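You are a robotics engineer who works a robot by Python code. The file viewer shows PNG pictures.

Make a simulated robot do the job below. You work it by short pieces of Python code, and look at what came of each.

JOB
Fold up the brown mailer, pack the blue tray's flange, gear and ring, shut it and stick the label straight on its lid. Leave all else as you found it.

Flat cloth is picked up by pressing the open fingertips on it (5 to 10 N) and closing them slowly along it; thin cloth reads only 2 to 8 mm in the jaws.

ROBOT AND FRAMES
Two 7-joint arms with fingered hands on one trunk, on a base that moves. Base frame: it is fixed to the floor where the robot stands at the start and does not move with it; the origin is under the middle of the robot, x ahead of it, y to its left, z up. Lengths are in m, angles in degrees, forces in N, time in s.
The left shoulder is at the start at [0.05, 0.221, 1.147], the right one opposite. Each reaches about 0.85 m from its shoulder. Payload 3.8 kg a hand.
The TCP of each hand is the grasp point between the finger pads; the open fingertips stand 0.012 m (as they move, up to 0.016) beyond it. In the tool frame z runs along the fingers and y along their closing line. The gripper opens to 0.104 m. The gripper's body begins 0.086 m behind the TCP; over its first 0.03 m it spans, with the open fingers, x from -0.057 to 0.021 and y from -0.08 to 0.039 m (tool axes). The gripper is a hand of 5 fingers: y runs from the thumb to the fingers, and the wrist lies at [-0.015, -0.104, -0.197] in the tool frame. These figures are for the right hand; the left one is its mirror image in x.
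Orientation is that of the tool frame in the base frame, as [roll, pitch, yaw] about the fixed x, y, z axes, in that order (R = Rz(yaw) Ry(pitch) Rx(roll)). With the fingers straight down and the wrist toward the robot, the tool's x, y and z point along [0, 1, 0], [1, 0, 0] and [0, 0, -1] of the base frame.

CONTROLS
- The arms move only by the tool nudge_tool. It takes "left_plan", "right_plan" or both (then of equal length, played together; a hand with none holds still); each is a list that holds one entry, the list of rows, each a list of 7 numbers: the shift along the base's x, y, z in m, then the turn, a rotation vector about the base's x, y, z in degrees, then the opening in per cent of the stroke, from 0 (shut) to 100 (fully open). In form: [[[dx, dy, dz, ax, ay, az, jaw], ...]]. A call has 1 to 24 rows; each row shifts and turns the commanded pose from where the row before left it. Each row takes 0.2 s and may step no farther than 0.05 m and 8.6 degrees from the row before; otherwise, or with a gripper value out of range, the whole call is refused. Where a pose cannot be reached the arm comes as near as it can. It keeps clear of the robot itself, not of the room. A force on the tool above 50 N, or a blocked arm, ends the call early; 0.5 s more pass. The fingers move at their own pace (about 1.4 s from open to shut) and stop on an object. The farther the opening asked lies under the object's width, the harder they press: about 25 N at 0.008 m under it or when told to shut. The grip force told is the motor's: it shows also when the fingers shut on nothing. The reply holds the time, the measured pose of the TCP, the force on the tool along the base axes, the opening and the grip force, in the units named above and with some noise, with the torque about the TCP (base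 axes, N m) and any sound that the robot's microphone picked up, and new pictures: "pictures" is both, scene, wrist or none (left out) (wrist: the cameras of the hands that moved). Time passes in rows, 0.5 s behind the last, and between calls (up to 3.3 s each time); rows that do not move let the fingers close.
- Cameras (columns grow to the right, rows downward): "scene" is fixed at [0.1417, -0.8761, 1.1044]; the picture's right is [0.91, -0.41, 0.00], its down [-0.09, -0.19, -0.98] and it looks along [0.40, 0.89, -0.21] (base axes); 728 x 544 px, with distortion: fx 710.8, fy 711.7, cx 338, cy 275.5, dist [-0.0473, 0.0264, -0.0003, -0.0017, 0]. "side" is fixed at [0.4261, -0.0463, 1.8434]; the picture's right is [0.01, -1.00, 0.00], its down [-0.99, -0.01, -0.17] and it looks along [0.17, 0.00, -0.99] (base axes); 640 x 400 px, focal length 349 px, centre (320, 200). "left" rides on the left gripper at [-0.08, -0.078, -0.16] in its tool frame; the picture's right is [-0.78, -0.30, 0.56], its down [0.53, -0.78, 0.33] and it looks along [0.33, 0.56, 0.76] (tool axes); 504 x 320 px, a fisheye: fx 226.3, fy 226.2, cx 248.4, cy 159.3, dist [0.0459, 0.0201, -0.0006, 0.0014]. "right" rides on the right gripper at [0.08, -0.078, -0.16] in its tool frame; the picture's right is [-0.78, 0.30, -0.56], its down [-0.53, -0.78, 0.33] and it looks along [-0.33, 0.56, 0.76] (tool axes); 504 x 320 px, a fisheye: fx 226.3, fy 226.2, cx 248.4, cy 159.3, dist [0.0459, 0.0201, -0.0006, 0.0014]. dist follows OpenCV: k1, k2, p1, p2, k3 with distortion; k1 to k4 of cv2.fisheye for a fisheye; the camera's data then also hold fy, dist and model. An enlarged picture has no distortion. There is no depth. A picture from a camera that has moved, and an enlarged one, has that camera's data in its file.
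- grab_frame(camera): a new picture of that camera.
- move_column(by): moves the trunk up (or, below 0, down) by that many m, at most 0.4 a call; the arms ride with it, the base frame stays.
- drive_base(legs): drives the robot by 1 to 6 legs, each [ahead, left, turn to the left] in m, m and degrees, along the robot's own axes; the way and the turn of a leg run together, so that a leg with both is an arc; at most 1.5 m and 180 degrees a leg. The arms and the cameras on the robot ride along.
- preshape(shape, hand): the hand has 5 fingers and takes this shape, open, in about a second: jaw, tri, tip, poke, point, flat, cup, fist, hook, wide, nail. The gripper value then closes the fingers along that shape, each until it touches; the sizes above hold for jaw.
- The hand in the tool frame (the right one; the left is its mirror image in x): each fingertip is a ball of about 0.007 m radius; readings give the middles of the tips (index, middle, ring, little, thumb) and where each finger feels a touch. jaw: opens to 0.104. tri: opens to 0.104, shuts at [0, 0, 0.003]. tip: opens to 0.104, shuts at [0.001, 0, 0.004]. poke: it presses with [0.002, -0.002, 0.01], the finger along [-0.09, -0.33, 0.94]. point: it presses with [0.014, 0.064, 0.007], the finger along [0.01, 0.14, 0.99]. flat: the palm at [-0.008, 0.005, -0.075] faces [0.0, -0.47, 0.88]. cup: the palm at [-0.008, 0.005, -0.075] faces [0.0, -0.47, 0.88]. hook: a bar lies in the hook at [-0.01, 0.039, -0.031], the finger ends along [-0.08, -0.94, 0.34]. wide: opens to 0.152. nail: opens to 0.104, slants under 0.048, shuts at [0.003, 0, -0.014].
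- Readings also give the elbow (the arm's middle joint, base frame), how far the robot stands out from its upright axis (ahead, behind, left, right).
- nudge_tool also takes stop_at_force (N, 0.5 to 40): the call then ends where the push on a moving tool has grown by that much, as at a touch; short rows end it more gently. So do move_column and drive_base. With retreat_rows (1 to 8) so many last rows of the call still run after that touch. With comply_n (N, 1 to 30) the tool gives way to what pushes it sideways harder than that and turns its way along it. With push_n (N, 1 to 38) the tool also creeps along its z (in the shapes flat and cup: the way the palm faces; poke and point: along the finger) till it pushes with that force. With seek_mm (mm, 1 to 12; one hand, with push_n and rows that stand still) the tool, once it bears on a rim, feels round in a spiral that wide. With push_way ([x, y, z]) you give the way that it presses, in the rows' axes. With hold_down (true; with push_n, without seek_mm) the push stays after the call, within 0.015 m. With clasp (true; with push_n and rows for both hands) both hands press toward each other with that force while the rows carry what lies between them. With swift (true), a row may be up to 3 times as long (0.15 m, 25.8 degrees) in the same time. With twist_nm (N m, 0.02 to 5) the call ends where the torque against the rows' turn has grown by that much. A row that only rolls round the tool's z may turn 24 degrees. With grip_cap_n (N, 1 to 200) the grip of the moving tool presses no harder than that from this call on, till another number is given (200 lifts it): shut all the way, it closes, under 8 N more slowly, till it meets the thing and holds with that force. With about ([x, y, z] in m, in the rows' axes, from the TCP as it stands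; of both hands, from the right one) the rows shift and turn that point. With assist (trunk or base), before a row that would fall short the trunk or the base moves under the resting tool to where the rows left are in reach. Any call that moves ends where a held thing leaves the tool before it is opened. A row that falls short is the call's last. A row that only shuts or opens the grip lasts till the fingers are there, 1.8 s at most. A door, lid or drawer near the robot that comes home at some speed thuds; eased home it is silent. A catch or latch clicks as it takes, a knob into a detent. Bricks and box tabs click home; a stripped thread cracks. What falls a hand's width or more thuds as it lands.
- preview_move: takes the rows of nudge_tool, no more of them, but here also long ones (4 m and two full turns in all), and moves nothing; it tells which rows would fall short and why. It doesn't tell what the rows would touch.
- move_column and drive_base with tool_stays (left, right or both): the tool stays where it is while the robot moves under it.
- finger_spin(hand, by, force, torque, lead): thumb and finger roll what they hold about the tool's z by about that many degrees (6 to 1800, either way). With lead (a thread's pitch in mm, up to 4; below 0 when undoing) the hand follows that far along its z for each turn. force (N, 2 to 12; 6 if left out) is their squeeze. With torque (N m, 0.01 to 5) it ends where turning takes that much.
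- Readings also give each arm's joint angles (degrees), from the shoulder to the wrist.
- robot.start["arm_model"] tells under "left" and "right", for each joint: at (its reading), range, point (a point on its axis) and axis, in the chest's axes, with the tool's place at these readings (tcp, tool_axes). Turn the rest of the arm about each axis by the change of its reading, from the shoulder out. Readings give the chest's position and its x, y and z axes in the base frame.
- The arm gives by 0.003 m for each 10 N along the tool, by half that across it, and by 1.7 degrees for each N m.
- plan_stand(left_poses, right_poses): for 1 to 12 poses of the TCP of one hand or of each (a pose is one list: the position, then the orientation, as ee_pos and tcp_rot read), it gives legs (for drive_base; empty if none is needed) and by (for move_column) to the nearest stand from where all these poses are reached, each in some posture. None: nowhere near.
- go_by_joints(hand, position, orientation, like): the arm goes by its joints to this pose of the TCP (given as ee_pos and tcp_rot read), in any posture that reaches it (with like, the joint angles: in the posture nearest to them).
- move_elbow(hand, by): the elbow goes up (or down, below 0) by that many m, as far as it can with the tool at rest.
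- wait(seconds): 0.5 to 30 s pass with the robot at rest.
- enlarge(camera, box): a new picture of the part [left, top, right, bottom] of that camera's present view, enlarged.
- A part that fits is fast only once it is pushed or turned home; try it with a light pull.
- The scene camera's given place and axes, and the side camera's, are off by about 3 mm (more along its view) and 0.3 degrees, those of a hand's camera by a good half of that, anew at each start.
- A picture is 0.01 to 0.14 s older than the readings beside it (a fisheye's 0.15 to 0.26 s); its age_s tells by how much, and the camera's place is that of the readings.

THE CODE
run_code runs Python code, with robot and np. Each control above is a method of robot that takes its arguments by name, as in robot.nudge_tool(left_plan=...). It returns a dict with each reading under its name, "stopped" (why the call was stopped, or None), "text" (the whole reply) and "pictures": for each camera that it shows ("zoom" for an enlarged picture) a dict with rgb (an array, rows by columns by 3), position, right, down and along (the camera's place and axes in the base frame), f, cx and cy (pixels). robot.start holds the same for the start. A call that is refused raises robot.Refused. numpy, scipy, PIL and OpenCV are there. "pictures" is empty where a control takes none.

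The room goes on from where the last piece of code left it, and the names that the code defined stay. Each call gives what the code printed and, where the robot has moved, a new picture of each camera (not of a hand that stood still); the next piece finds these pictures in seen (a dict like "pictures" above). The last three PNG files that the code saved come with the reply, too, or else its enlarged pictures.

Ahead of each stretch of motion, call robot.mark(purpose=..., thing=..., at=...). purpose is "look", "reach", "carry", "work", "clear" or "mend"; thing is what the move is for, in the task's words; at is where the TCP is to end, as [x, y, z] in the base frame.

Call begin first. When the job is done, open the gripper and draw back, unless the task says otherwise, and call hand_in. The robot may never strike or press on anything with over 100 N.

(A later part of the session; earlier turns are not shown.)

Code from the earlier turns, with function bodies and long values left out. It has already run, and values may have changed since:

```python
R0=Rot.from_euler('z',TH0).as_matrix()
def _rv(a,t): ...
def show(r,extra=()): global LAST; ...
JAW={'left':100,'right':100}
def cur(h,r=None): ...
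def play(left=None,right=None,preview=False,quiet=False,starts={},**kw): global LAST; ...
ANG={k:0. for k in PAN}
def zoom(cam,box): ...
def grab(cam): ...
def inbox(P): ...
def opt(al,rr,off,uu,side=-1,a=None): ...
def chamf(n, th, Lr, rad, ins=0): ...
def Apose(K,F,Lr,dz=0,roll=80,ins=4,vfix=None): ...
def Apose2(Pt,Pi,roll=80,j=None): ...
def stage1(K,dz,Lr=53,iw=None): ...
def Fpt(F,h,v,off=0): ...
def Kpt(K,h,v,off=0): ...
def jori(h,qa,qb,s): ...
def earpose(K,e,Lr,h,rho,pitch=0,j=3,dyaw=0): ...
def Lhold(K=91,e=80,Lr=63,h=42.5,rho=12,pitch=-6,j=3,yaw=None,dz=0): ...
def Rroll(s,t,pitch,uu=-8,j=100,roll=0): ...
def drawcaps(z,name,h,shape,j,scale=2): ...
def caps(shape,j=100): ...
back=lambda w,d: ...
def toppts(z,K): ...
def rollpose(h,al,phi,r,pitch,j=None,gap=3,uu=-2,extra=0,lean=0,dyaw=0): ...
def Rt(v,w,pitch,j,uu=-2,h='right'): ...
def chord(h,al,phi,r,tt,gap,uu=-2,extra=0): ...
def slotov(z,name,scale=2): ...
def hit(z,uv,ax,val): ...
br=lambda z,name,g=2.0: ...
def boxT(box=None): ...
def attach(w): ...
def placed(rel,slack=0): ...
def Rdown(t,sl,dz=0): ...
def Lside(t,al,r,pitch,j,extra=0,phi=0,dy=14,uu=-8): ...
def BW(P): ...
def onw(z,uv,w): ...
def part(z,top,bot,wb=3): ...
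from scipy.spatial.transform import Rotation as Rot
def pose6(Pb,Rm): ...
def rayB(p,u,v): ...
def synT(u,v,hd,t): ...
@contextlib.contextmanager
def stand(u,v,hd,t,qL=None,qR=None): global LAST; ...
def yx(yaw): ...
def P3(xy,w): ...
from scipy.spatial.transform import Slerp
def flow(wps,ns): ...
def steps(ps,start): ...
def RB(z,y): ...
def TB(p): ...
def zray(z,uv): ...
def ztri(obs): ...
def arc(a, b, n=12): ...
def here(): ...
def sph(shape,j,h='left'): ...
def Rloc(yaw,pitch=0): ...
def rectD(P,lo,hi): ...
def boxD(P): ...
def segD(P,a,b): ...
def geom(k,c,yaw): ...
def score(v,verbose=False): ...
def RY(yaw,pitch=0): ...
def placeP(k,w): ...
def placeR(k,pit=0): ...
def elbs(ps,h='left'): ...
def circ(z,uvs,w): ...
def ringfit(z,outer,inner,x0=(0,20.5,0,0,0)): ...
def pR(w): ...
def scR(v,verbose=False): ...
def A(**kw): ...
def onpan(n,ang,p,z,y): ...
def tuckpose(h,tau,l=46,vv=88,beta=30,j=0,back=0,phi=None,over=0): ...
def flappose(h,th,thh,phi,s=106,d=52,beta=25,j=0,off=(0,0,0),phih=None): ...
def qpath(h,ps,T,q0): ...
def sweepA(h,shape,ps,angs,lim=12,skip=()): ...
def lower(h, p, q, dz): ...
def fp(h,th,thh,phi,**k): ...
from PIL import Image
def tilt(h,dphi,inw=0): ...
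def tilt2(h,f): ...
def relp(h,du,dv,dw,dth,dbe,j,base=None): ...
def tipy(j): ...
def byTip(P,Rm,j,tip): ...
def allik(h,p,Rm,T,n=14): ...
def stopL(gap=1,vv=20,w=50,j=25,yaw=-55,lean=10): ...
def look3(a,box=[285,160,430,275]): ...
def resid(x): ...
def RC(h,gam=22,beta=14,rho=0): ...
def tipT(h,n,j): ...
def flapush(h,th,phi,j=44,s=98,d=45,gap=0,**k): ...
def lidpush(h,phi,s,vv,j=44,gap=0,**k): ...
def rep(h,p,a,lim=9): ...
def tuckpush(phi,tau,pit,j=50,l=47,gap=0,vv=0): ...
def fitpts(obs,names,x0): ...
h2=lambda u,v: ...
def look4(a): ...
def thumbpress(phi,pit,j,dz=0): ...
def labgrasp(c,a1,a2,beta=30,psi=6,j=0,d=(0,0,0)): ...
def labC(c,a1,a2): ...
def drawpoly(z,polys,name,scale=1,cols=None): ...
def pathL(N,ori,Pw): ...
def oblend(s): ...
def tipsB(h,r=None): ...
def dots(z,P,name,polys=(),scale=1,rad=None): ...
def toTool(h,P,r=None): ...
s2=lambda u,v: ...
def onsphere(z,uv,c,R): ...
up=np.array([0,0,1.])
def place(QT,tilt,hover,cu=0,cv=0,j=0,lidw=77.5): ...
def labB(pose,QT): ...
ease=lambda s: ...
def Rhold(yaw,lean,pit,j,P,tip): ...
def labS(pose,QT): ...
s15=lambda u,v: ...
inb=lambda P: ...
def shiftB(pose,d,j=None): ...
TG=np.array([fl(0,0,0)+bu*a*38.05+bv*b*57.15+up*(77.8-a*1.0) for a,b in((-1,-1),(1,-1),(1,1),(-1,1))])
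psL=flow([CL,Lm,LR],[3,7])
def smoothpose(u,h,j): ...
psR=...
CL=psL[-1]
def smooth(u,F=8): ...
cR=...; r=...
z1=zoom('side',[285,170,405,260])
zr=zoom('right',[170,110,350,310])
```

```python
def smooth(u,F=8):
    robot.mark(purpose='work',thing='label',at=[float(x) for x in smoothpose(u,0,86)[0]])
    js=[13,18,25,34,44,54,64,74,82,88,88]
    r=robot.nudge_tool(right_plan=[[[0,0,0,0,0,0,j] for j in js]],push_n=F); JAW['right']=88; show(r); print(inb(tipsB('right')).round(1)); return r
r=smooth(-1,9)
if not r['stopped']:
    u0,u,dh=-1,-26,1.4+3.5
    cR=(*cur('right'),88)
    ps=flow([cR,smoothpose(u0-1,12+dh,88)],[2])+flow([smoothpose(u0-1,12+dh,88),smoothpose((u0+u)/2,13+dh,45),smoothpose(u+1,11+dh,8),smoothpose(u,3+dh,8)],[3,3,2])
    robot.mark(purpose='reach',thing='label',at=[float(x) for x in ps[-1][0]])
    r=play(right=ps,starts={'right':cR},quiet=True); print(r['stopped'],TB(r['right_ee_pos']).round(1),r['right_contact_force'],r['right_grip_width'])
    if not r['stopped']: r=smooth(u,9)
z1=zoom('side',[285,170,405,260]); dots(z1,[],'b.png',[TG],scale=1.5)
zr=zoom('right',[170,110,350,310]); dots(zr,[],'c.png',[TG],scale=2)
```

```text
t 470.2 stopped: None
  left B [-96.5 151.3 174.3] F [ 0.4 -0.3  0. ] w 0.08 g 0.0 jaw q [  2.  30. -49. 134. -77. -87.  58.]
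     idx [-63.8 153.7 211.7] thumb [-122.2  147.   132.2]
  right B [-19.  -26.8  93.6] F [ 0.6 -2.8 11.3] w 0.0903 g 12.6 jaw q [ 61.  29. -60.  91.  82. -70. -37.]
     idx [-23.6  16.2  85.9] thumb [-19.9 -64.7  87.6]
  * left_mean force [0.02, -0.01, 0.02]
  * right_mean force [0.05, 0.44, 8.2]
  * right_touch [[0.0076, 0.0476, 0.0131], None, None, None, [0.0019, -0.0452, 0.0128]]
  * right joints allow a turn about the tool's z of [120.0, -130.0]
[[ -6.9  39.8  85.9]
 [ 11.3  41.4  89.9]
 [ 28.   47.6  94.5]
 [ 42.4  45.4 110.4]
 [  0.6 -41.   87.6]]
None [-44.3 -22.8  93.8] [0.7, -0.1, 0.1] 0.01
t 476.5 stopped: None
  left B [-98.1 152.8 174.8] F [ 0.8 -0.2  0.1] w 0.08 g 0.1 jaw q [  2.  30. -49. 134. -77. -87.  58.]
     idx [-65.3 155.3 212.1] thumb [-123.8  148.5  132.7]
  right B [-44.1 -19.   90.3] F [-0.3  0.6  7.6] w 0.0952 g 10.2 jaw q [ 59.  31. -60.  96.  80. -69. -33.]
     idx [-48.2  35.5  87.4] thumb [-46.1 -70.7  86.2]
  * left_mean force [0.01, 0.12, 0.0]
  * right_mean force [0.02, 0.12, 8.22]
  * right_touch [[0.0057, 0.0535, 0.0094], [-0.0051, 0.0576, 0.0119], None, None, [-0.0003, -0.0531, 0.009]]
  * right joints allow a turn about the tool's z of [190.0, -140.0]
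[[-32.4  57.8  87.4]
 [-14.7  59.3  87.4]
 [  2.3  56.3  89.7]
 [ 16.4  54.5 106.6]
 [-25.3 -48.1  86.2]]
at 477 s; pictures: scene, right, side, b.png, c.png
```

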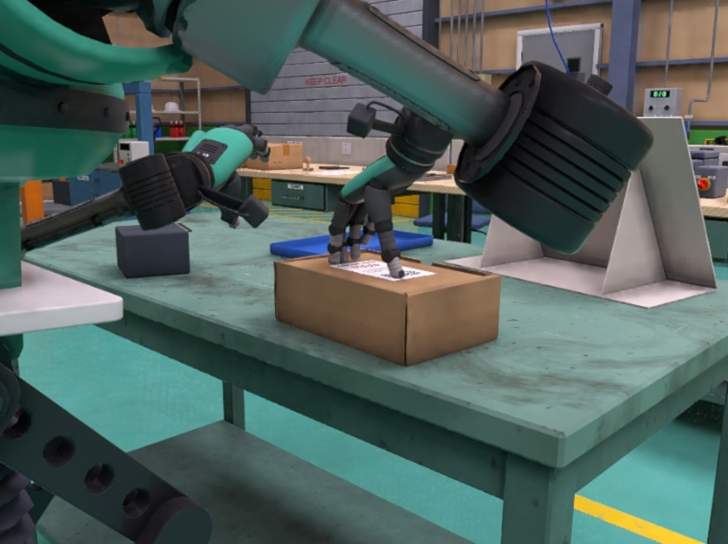

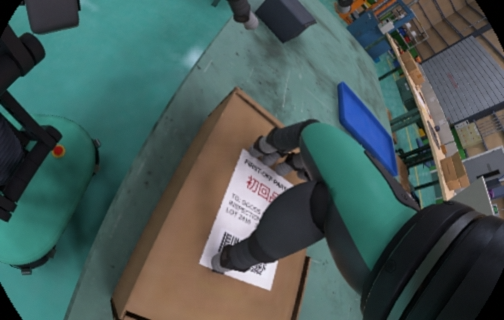

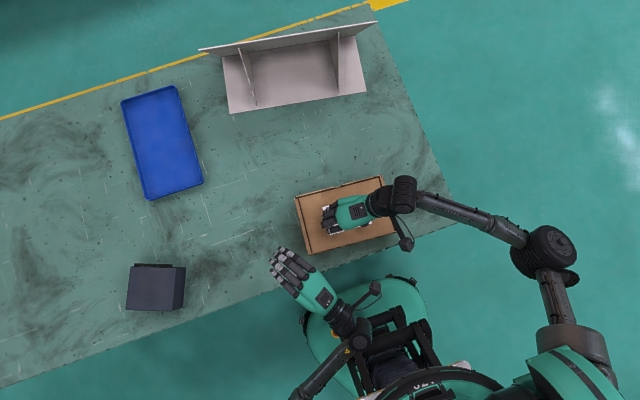

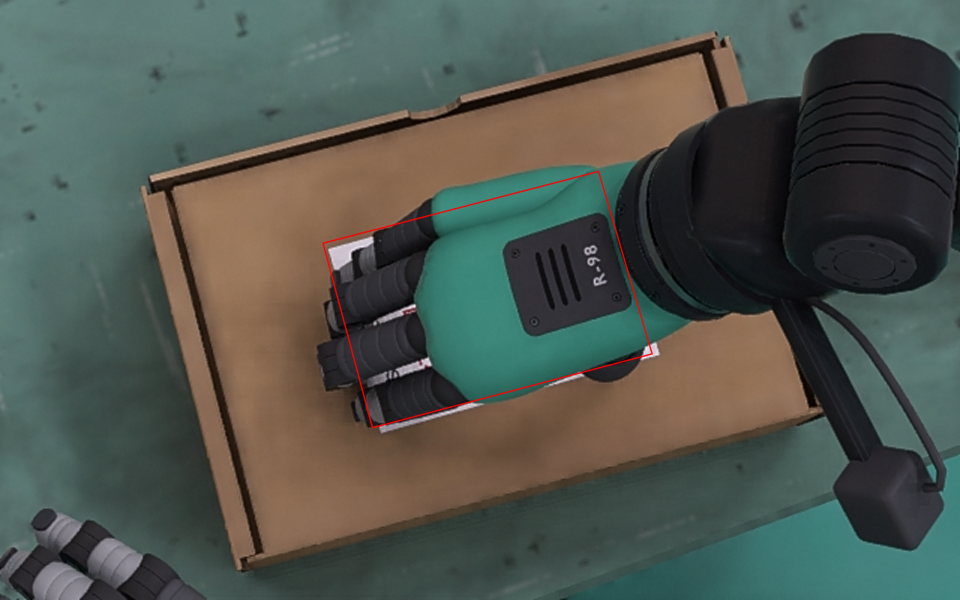

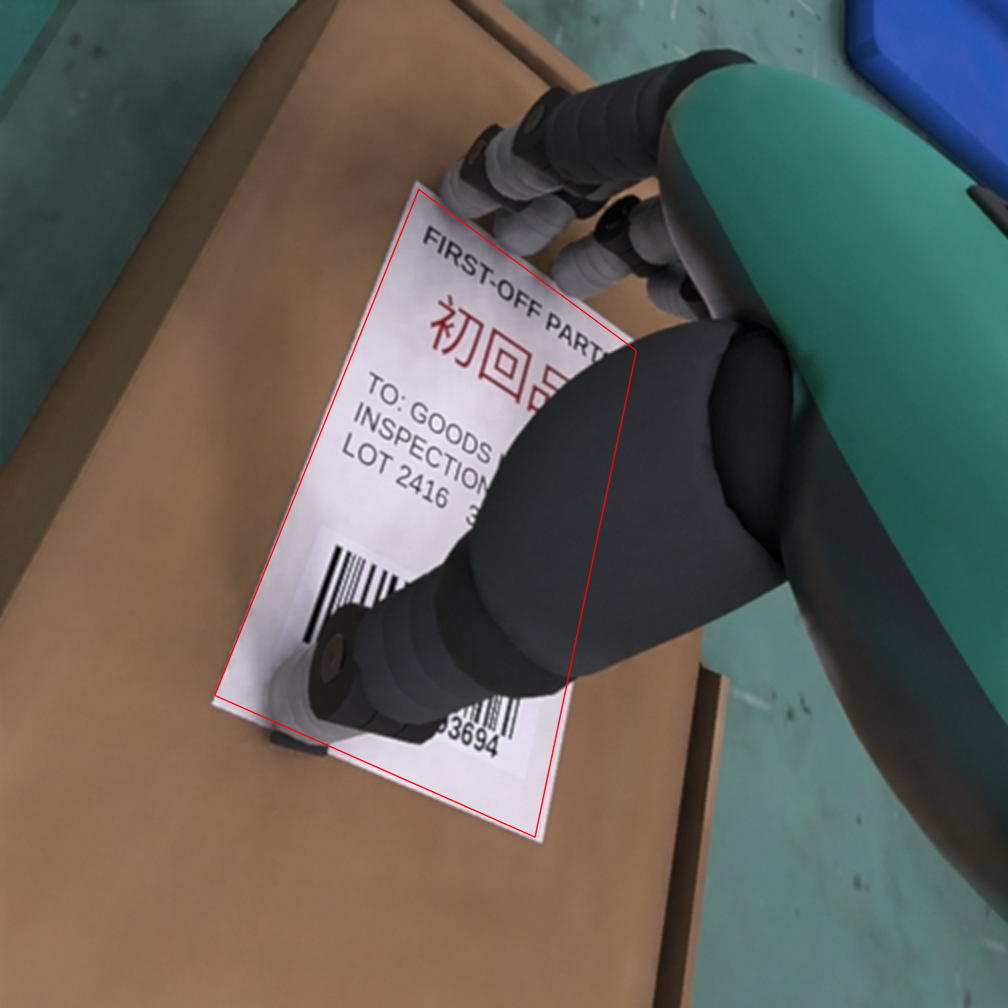

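```python
cR=(*cur('right'),88); P=TB(cR[0])
RR=(BW([-85,-215,195]),R0@_rv(up,np.radians(-20))@R0.T@cR[1],100)
ps=flow([cR,(BW(P+[0,0,22]),cR[1],88),(BW(P+[-8,-45,65]),Slerp([0,1],Rot.from_matrix([cR[1],RR[1]]))([0.25])[0].as_matrix(),95),RR],[2,3,5])
print(steps(ps,cR)); sweepA('right','jaw',ps[1:],[ANG]*len(ps),lim=15); elbs(ps,'right')
psl=[(CL[0],CL[1],min(100,80+5*(i+1))) for i in range(len(ps))]
robot.mark(purpose='clear',thing='mailer',at=[float(x) for x in RR[0]])
r=play(right=ps,left=psl,starts={'right':cR,'left':CL})
z1=zoom('side',[285,170,405,260]); dots(z1,[],'a.png',[],scale=2)
z2=zoom('scene',[265,215,515,375]); dots(z2,[],'b.png',[],scale=1.5)
zl=zoom('left',[360,70,504,310]); dots(zl,[],'c.png',[],scale=2)
```

```text
(np.float64(39.3), np.float64(3.0))
right near {} err 0.0 
   qmin [ 52.  31. -59.  97.  81. -74. -32.] qmax [ 61.  71. -41. 121.  97. -69. -21.] dq 8.0
2 [ 61.  32. -58.  99.  82. -72. -29.] dq 3 err 0.0 elb [-237. -387.  248.]
5 [ 61.  44. -53. 109.  85. -74. -23.] dq 4 err 0.0 elb [-262. -437.  266.]
8 [ 55.  62. -44. 119.  92. -72. -21.] dq 7 err 0.0 elb [-327. -502.  296.]
9 [ 52.  71. -41. 121.  97. -69. -23.] dq 8 err 0.0 elb [-360. -524.  315.]
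t 479.0 stopped: None
  left B [-97.3 150.9 173.4] F [-0.1  0.4 -1. ] w 0.0988 g 0.1 jaw q [  2.  30. -49. 134. -77. -87.  58.]
     idx [-60.4 153.9 219.8] thumb [-128.2  146.6  123. ]
  right B [ -85.9 -218.9  191.4] F [-0.1 -0.5  1.1] w 0.0999 g 0.0 jaw q [ 51.  71. -41. 121.  97. -68. -24.]
     idx [ -68.8 -163.   188.9] thumb [-108.5 -275.1  188.7]
  * left joints allow a turn about the tool's z of [30.0, -90.0]
  * right joints allow a turn about the tool's z of [170.0, -160.0]
at 479 s; pictures: scene, right, left, side, a.png, b.png, c.png
```

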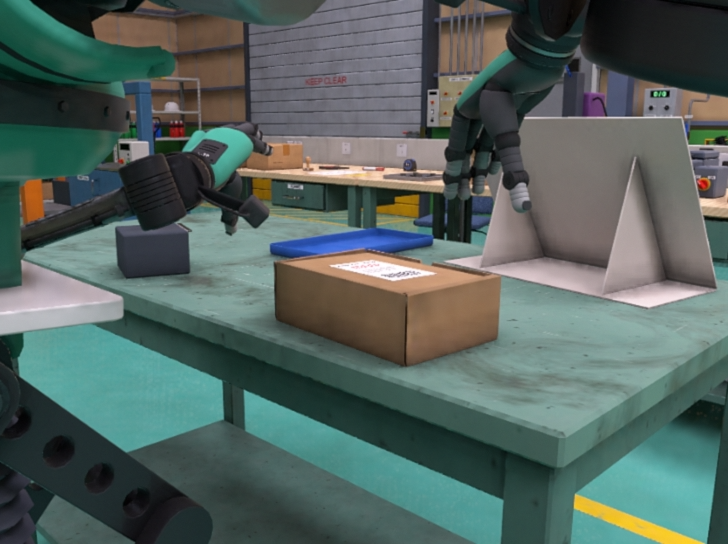

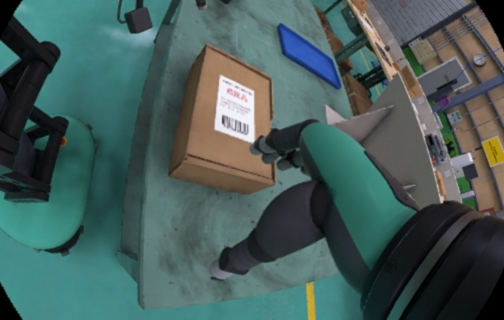

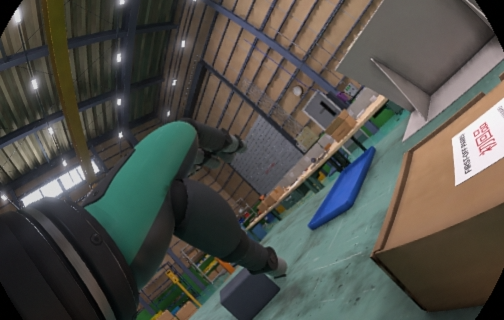

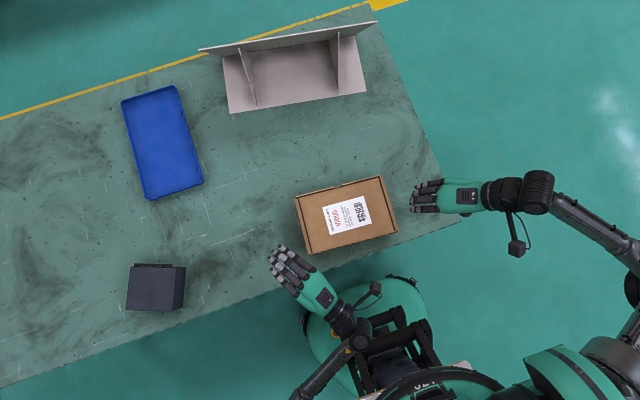

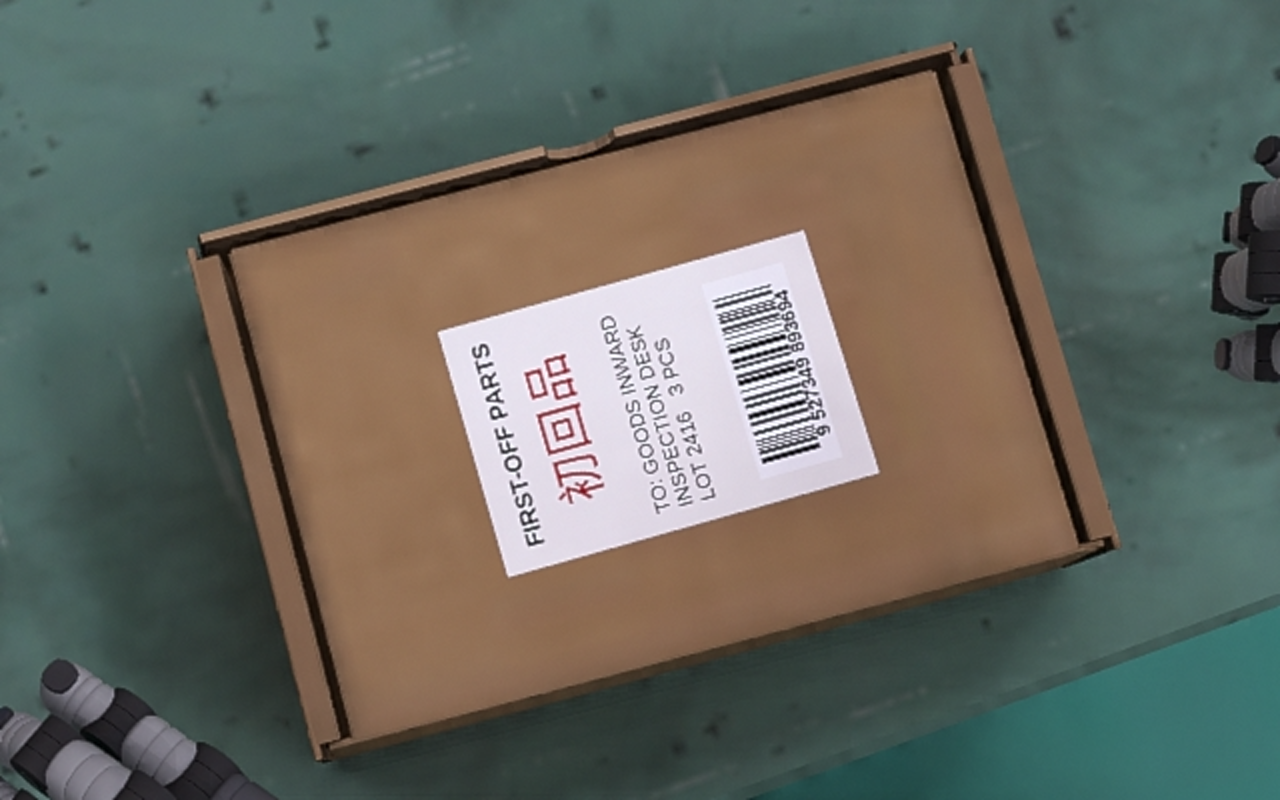

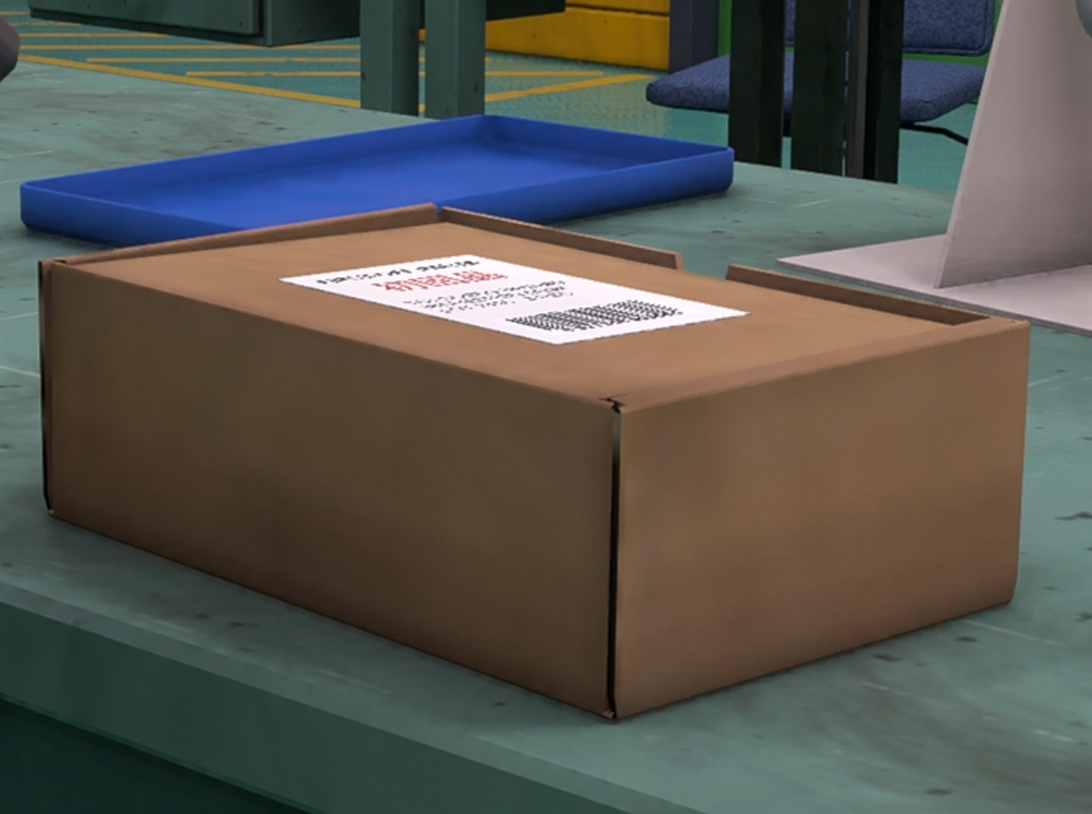

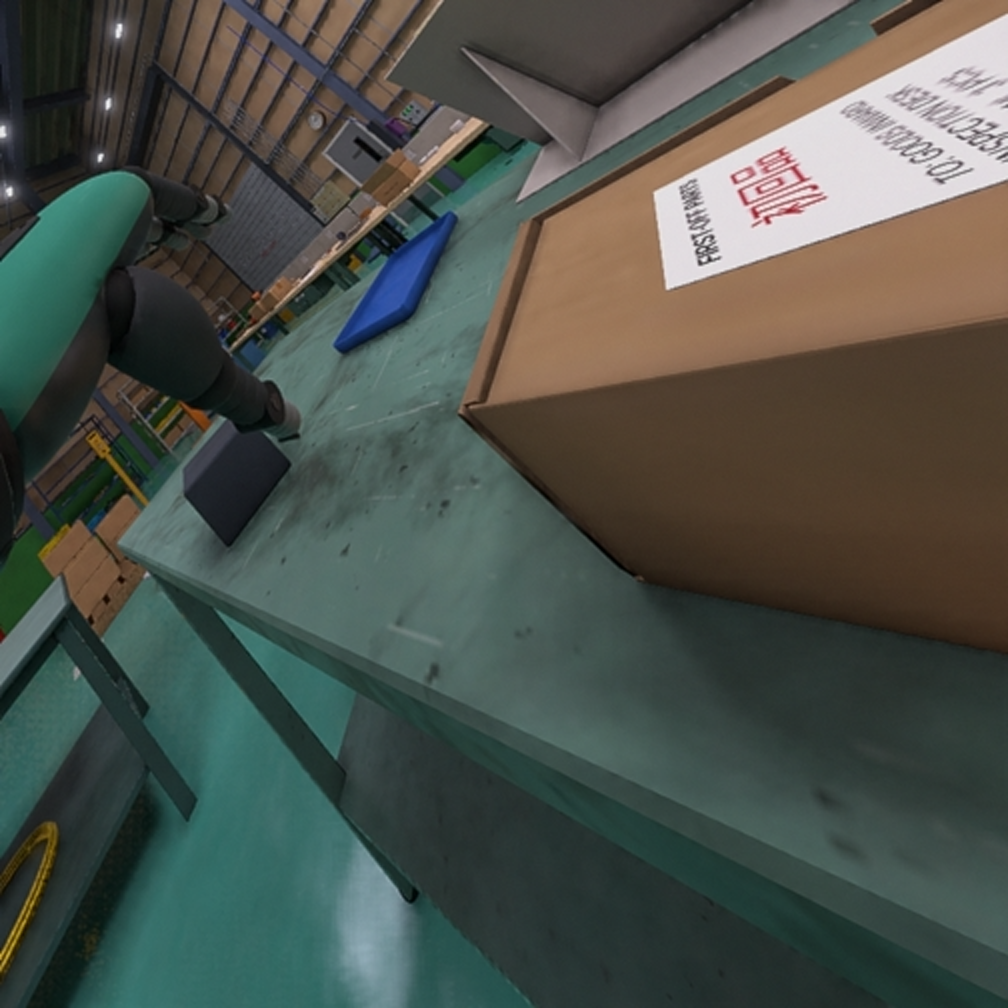

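```python
Lq=np.array([inb(onw(z1,s2(*uv),w))[0] for uv,w in(((438,331),76.5),((805,230),76.5),((879,473),78.5),((508,577),78.5))]); print(Lq.round(1),'centre',Lq.mean(0).round(1))
Ld=np.array([inb(onw(z1,s2(*uv),w))[0] for uv,w in(((230,251),75.5),((935,69),75.5),((1080,545),79.5),((349,738),79.5))]); print(Ld.round(1))
ang=lambda a,b:np.degrees(np.arctan2(a[0]-b[0],a[1]-b[1]))
print('skew',round((ang(Lq[0],Lq[1])+ang(Lq[3],Lq[2]))/2-(ang(Ld[0],Ld[1])+ang(Ld[3],Ld[2]))/2,2))
a=robot.start['pictures']['side']['rgb']; b=grab('side')['rgb']
Image.fromarray(np.vstack([a,b])).resize((960,1200),Image.BICUBIC).save('a.png')
```

```text
[[ 35.3  55.4  76.5]
 [ 36.9 -59.2  76.5]
 [-39.3 -59.9  78.5]
 [-41.   54.3  78.5]] centre [-2.  -2.3 77.5]
[[  74.9  109.7   75.5]
 [  74.8 -111.2   75.5]
 [ -74.9 -111.1   79.5]
 [ -74.5  111.4   79.5]]
skew -0.89
at 479 s; pictures: a.png
```

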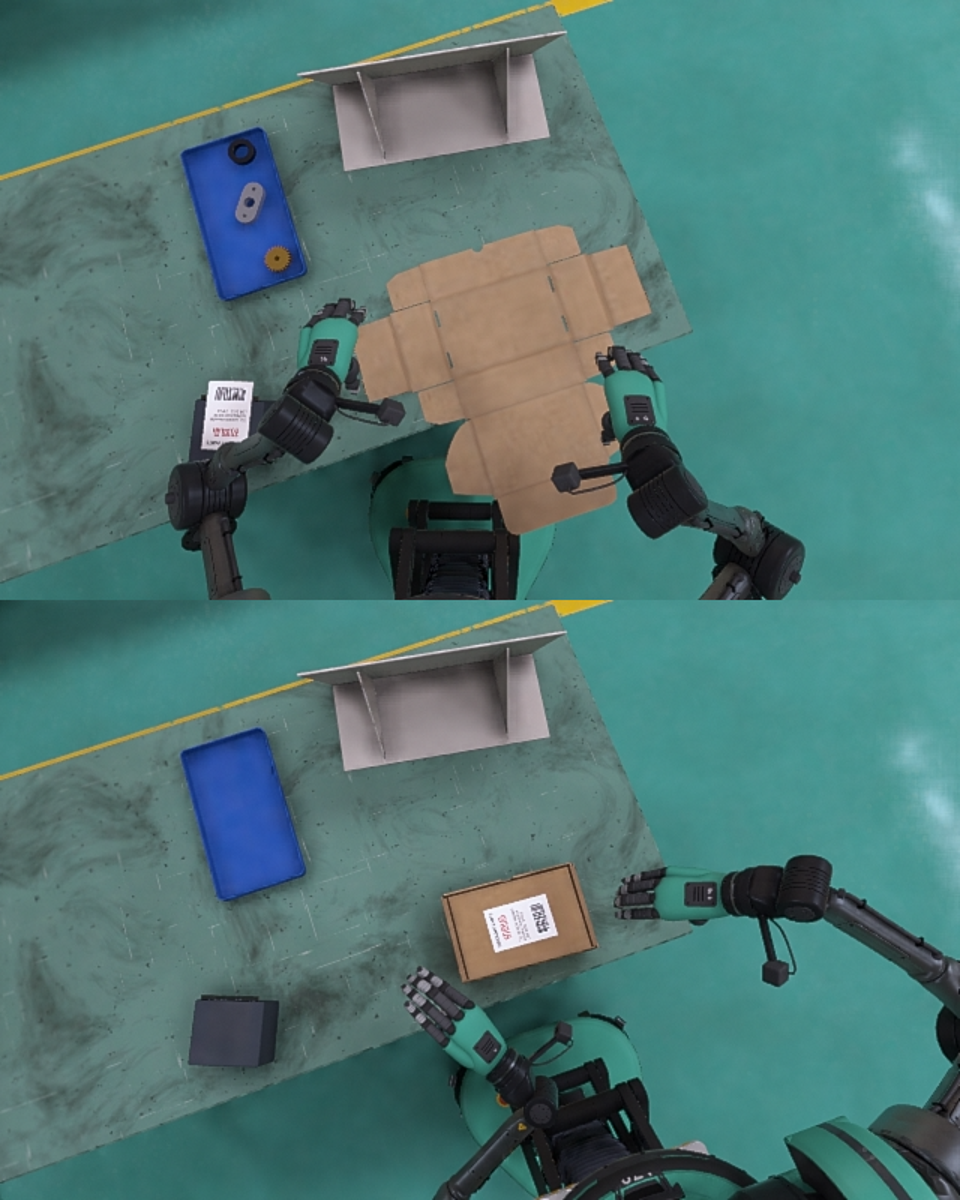

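Request:
hand_in()

```text
Handed in.
```

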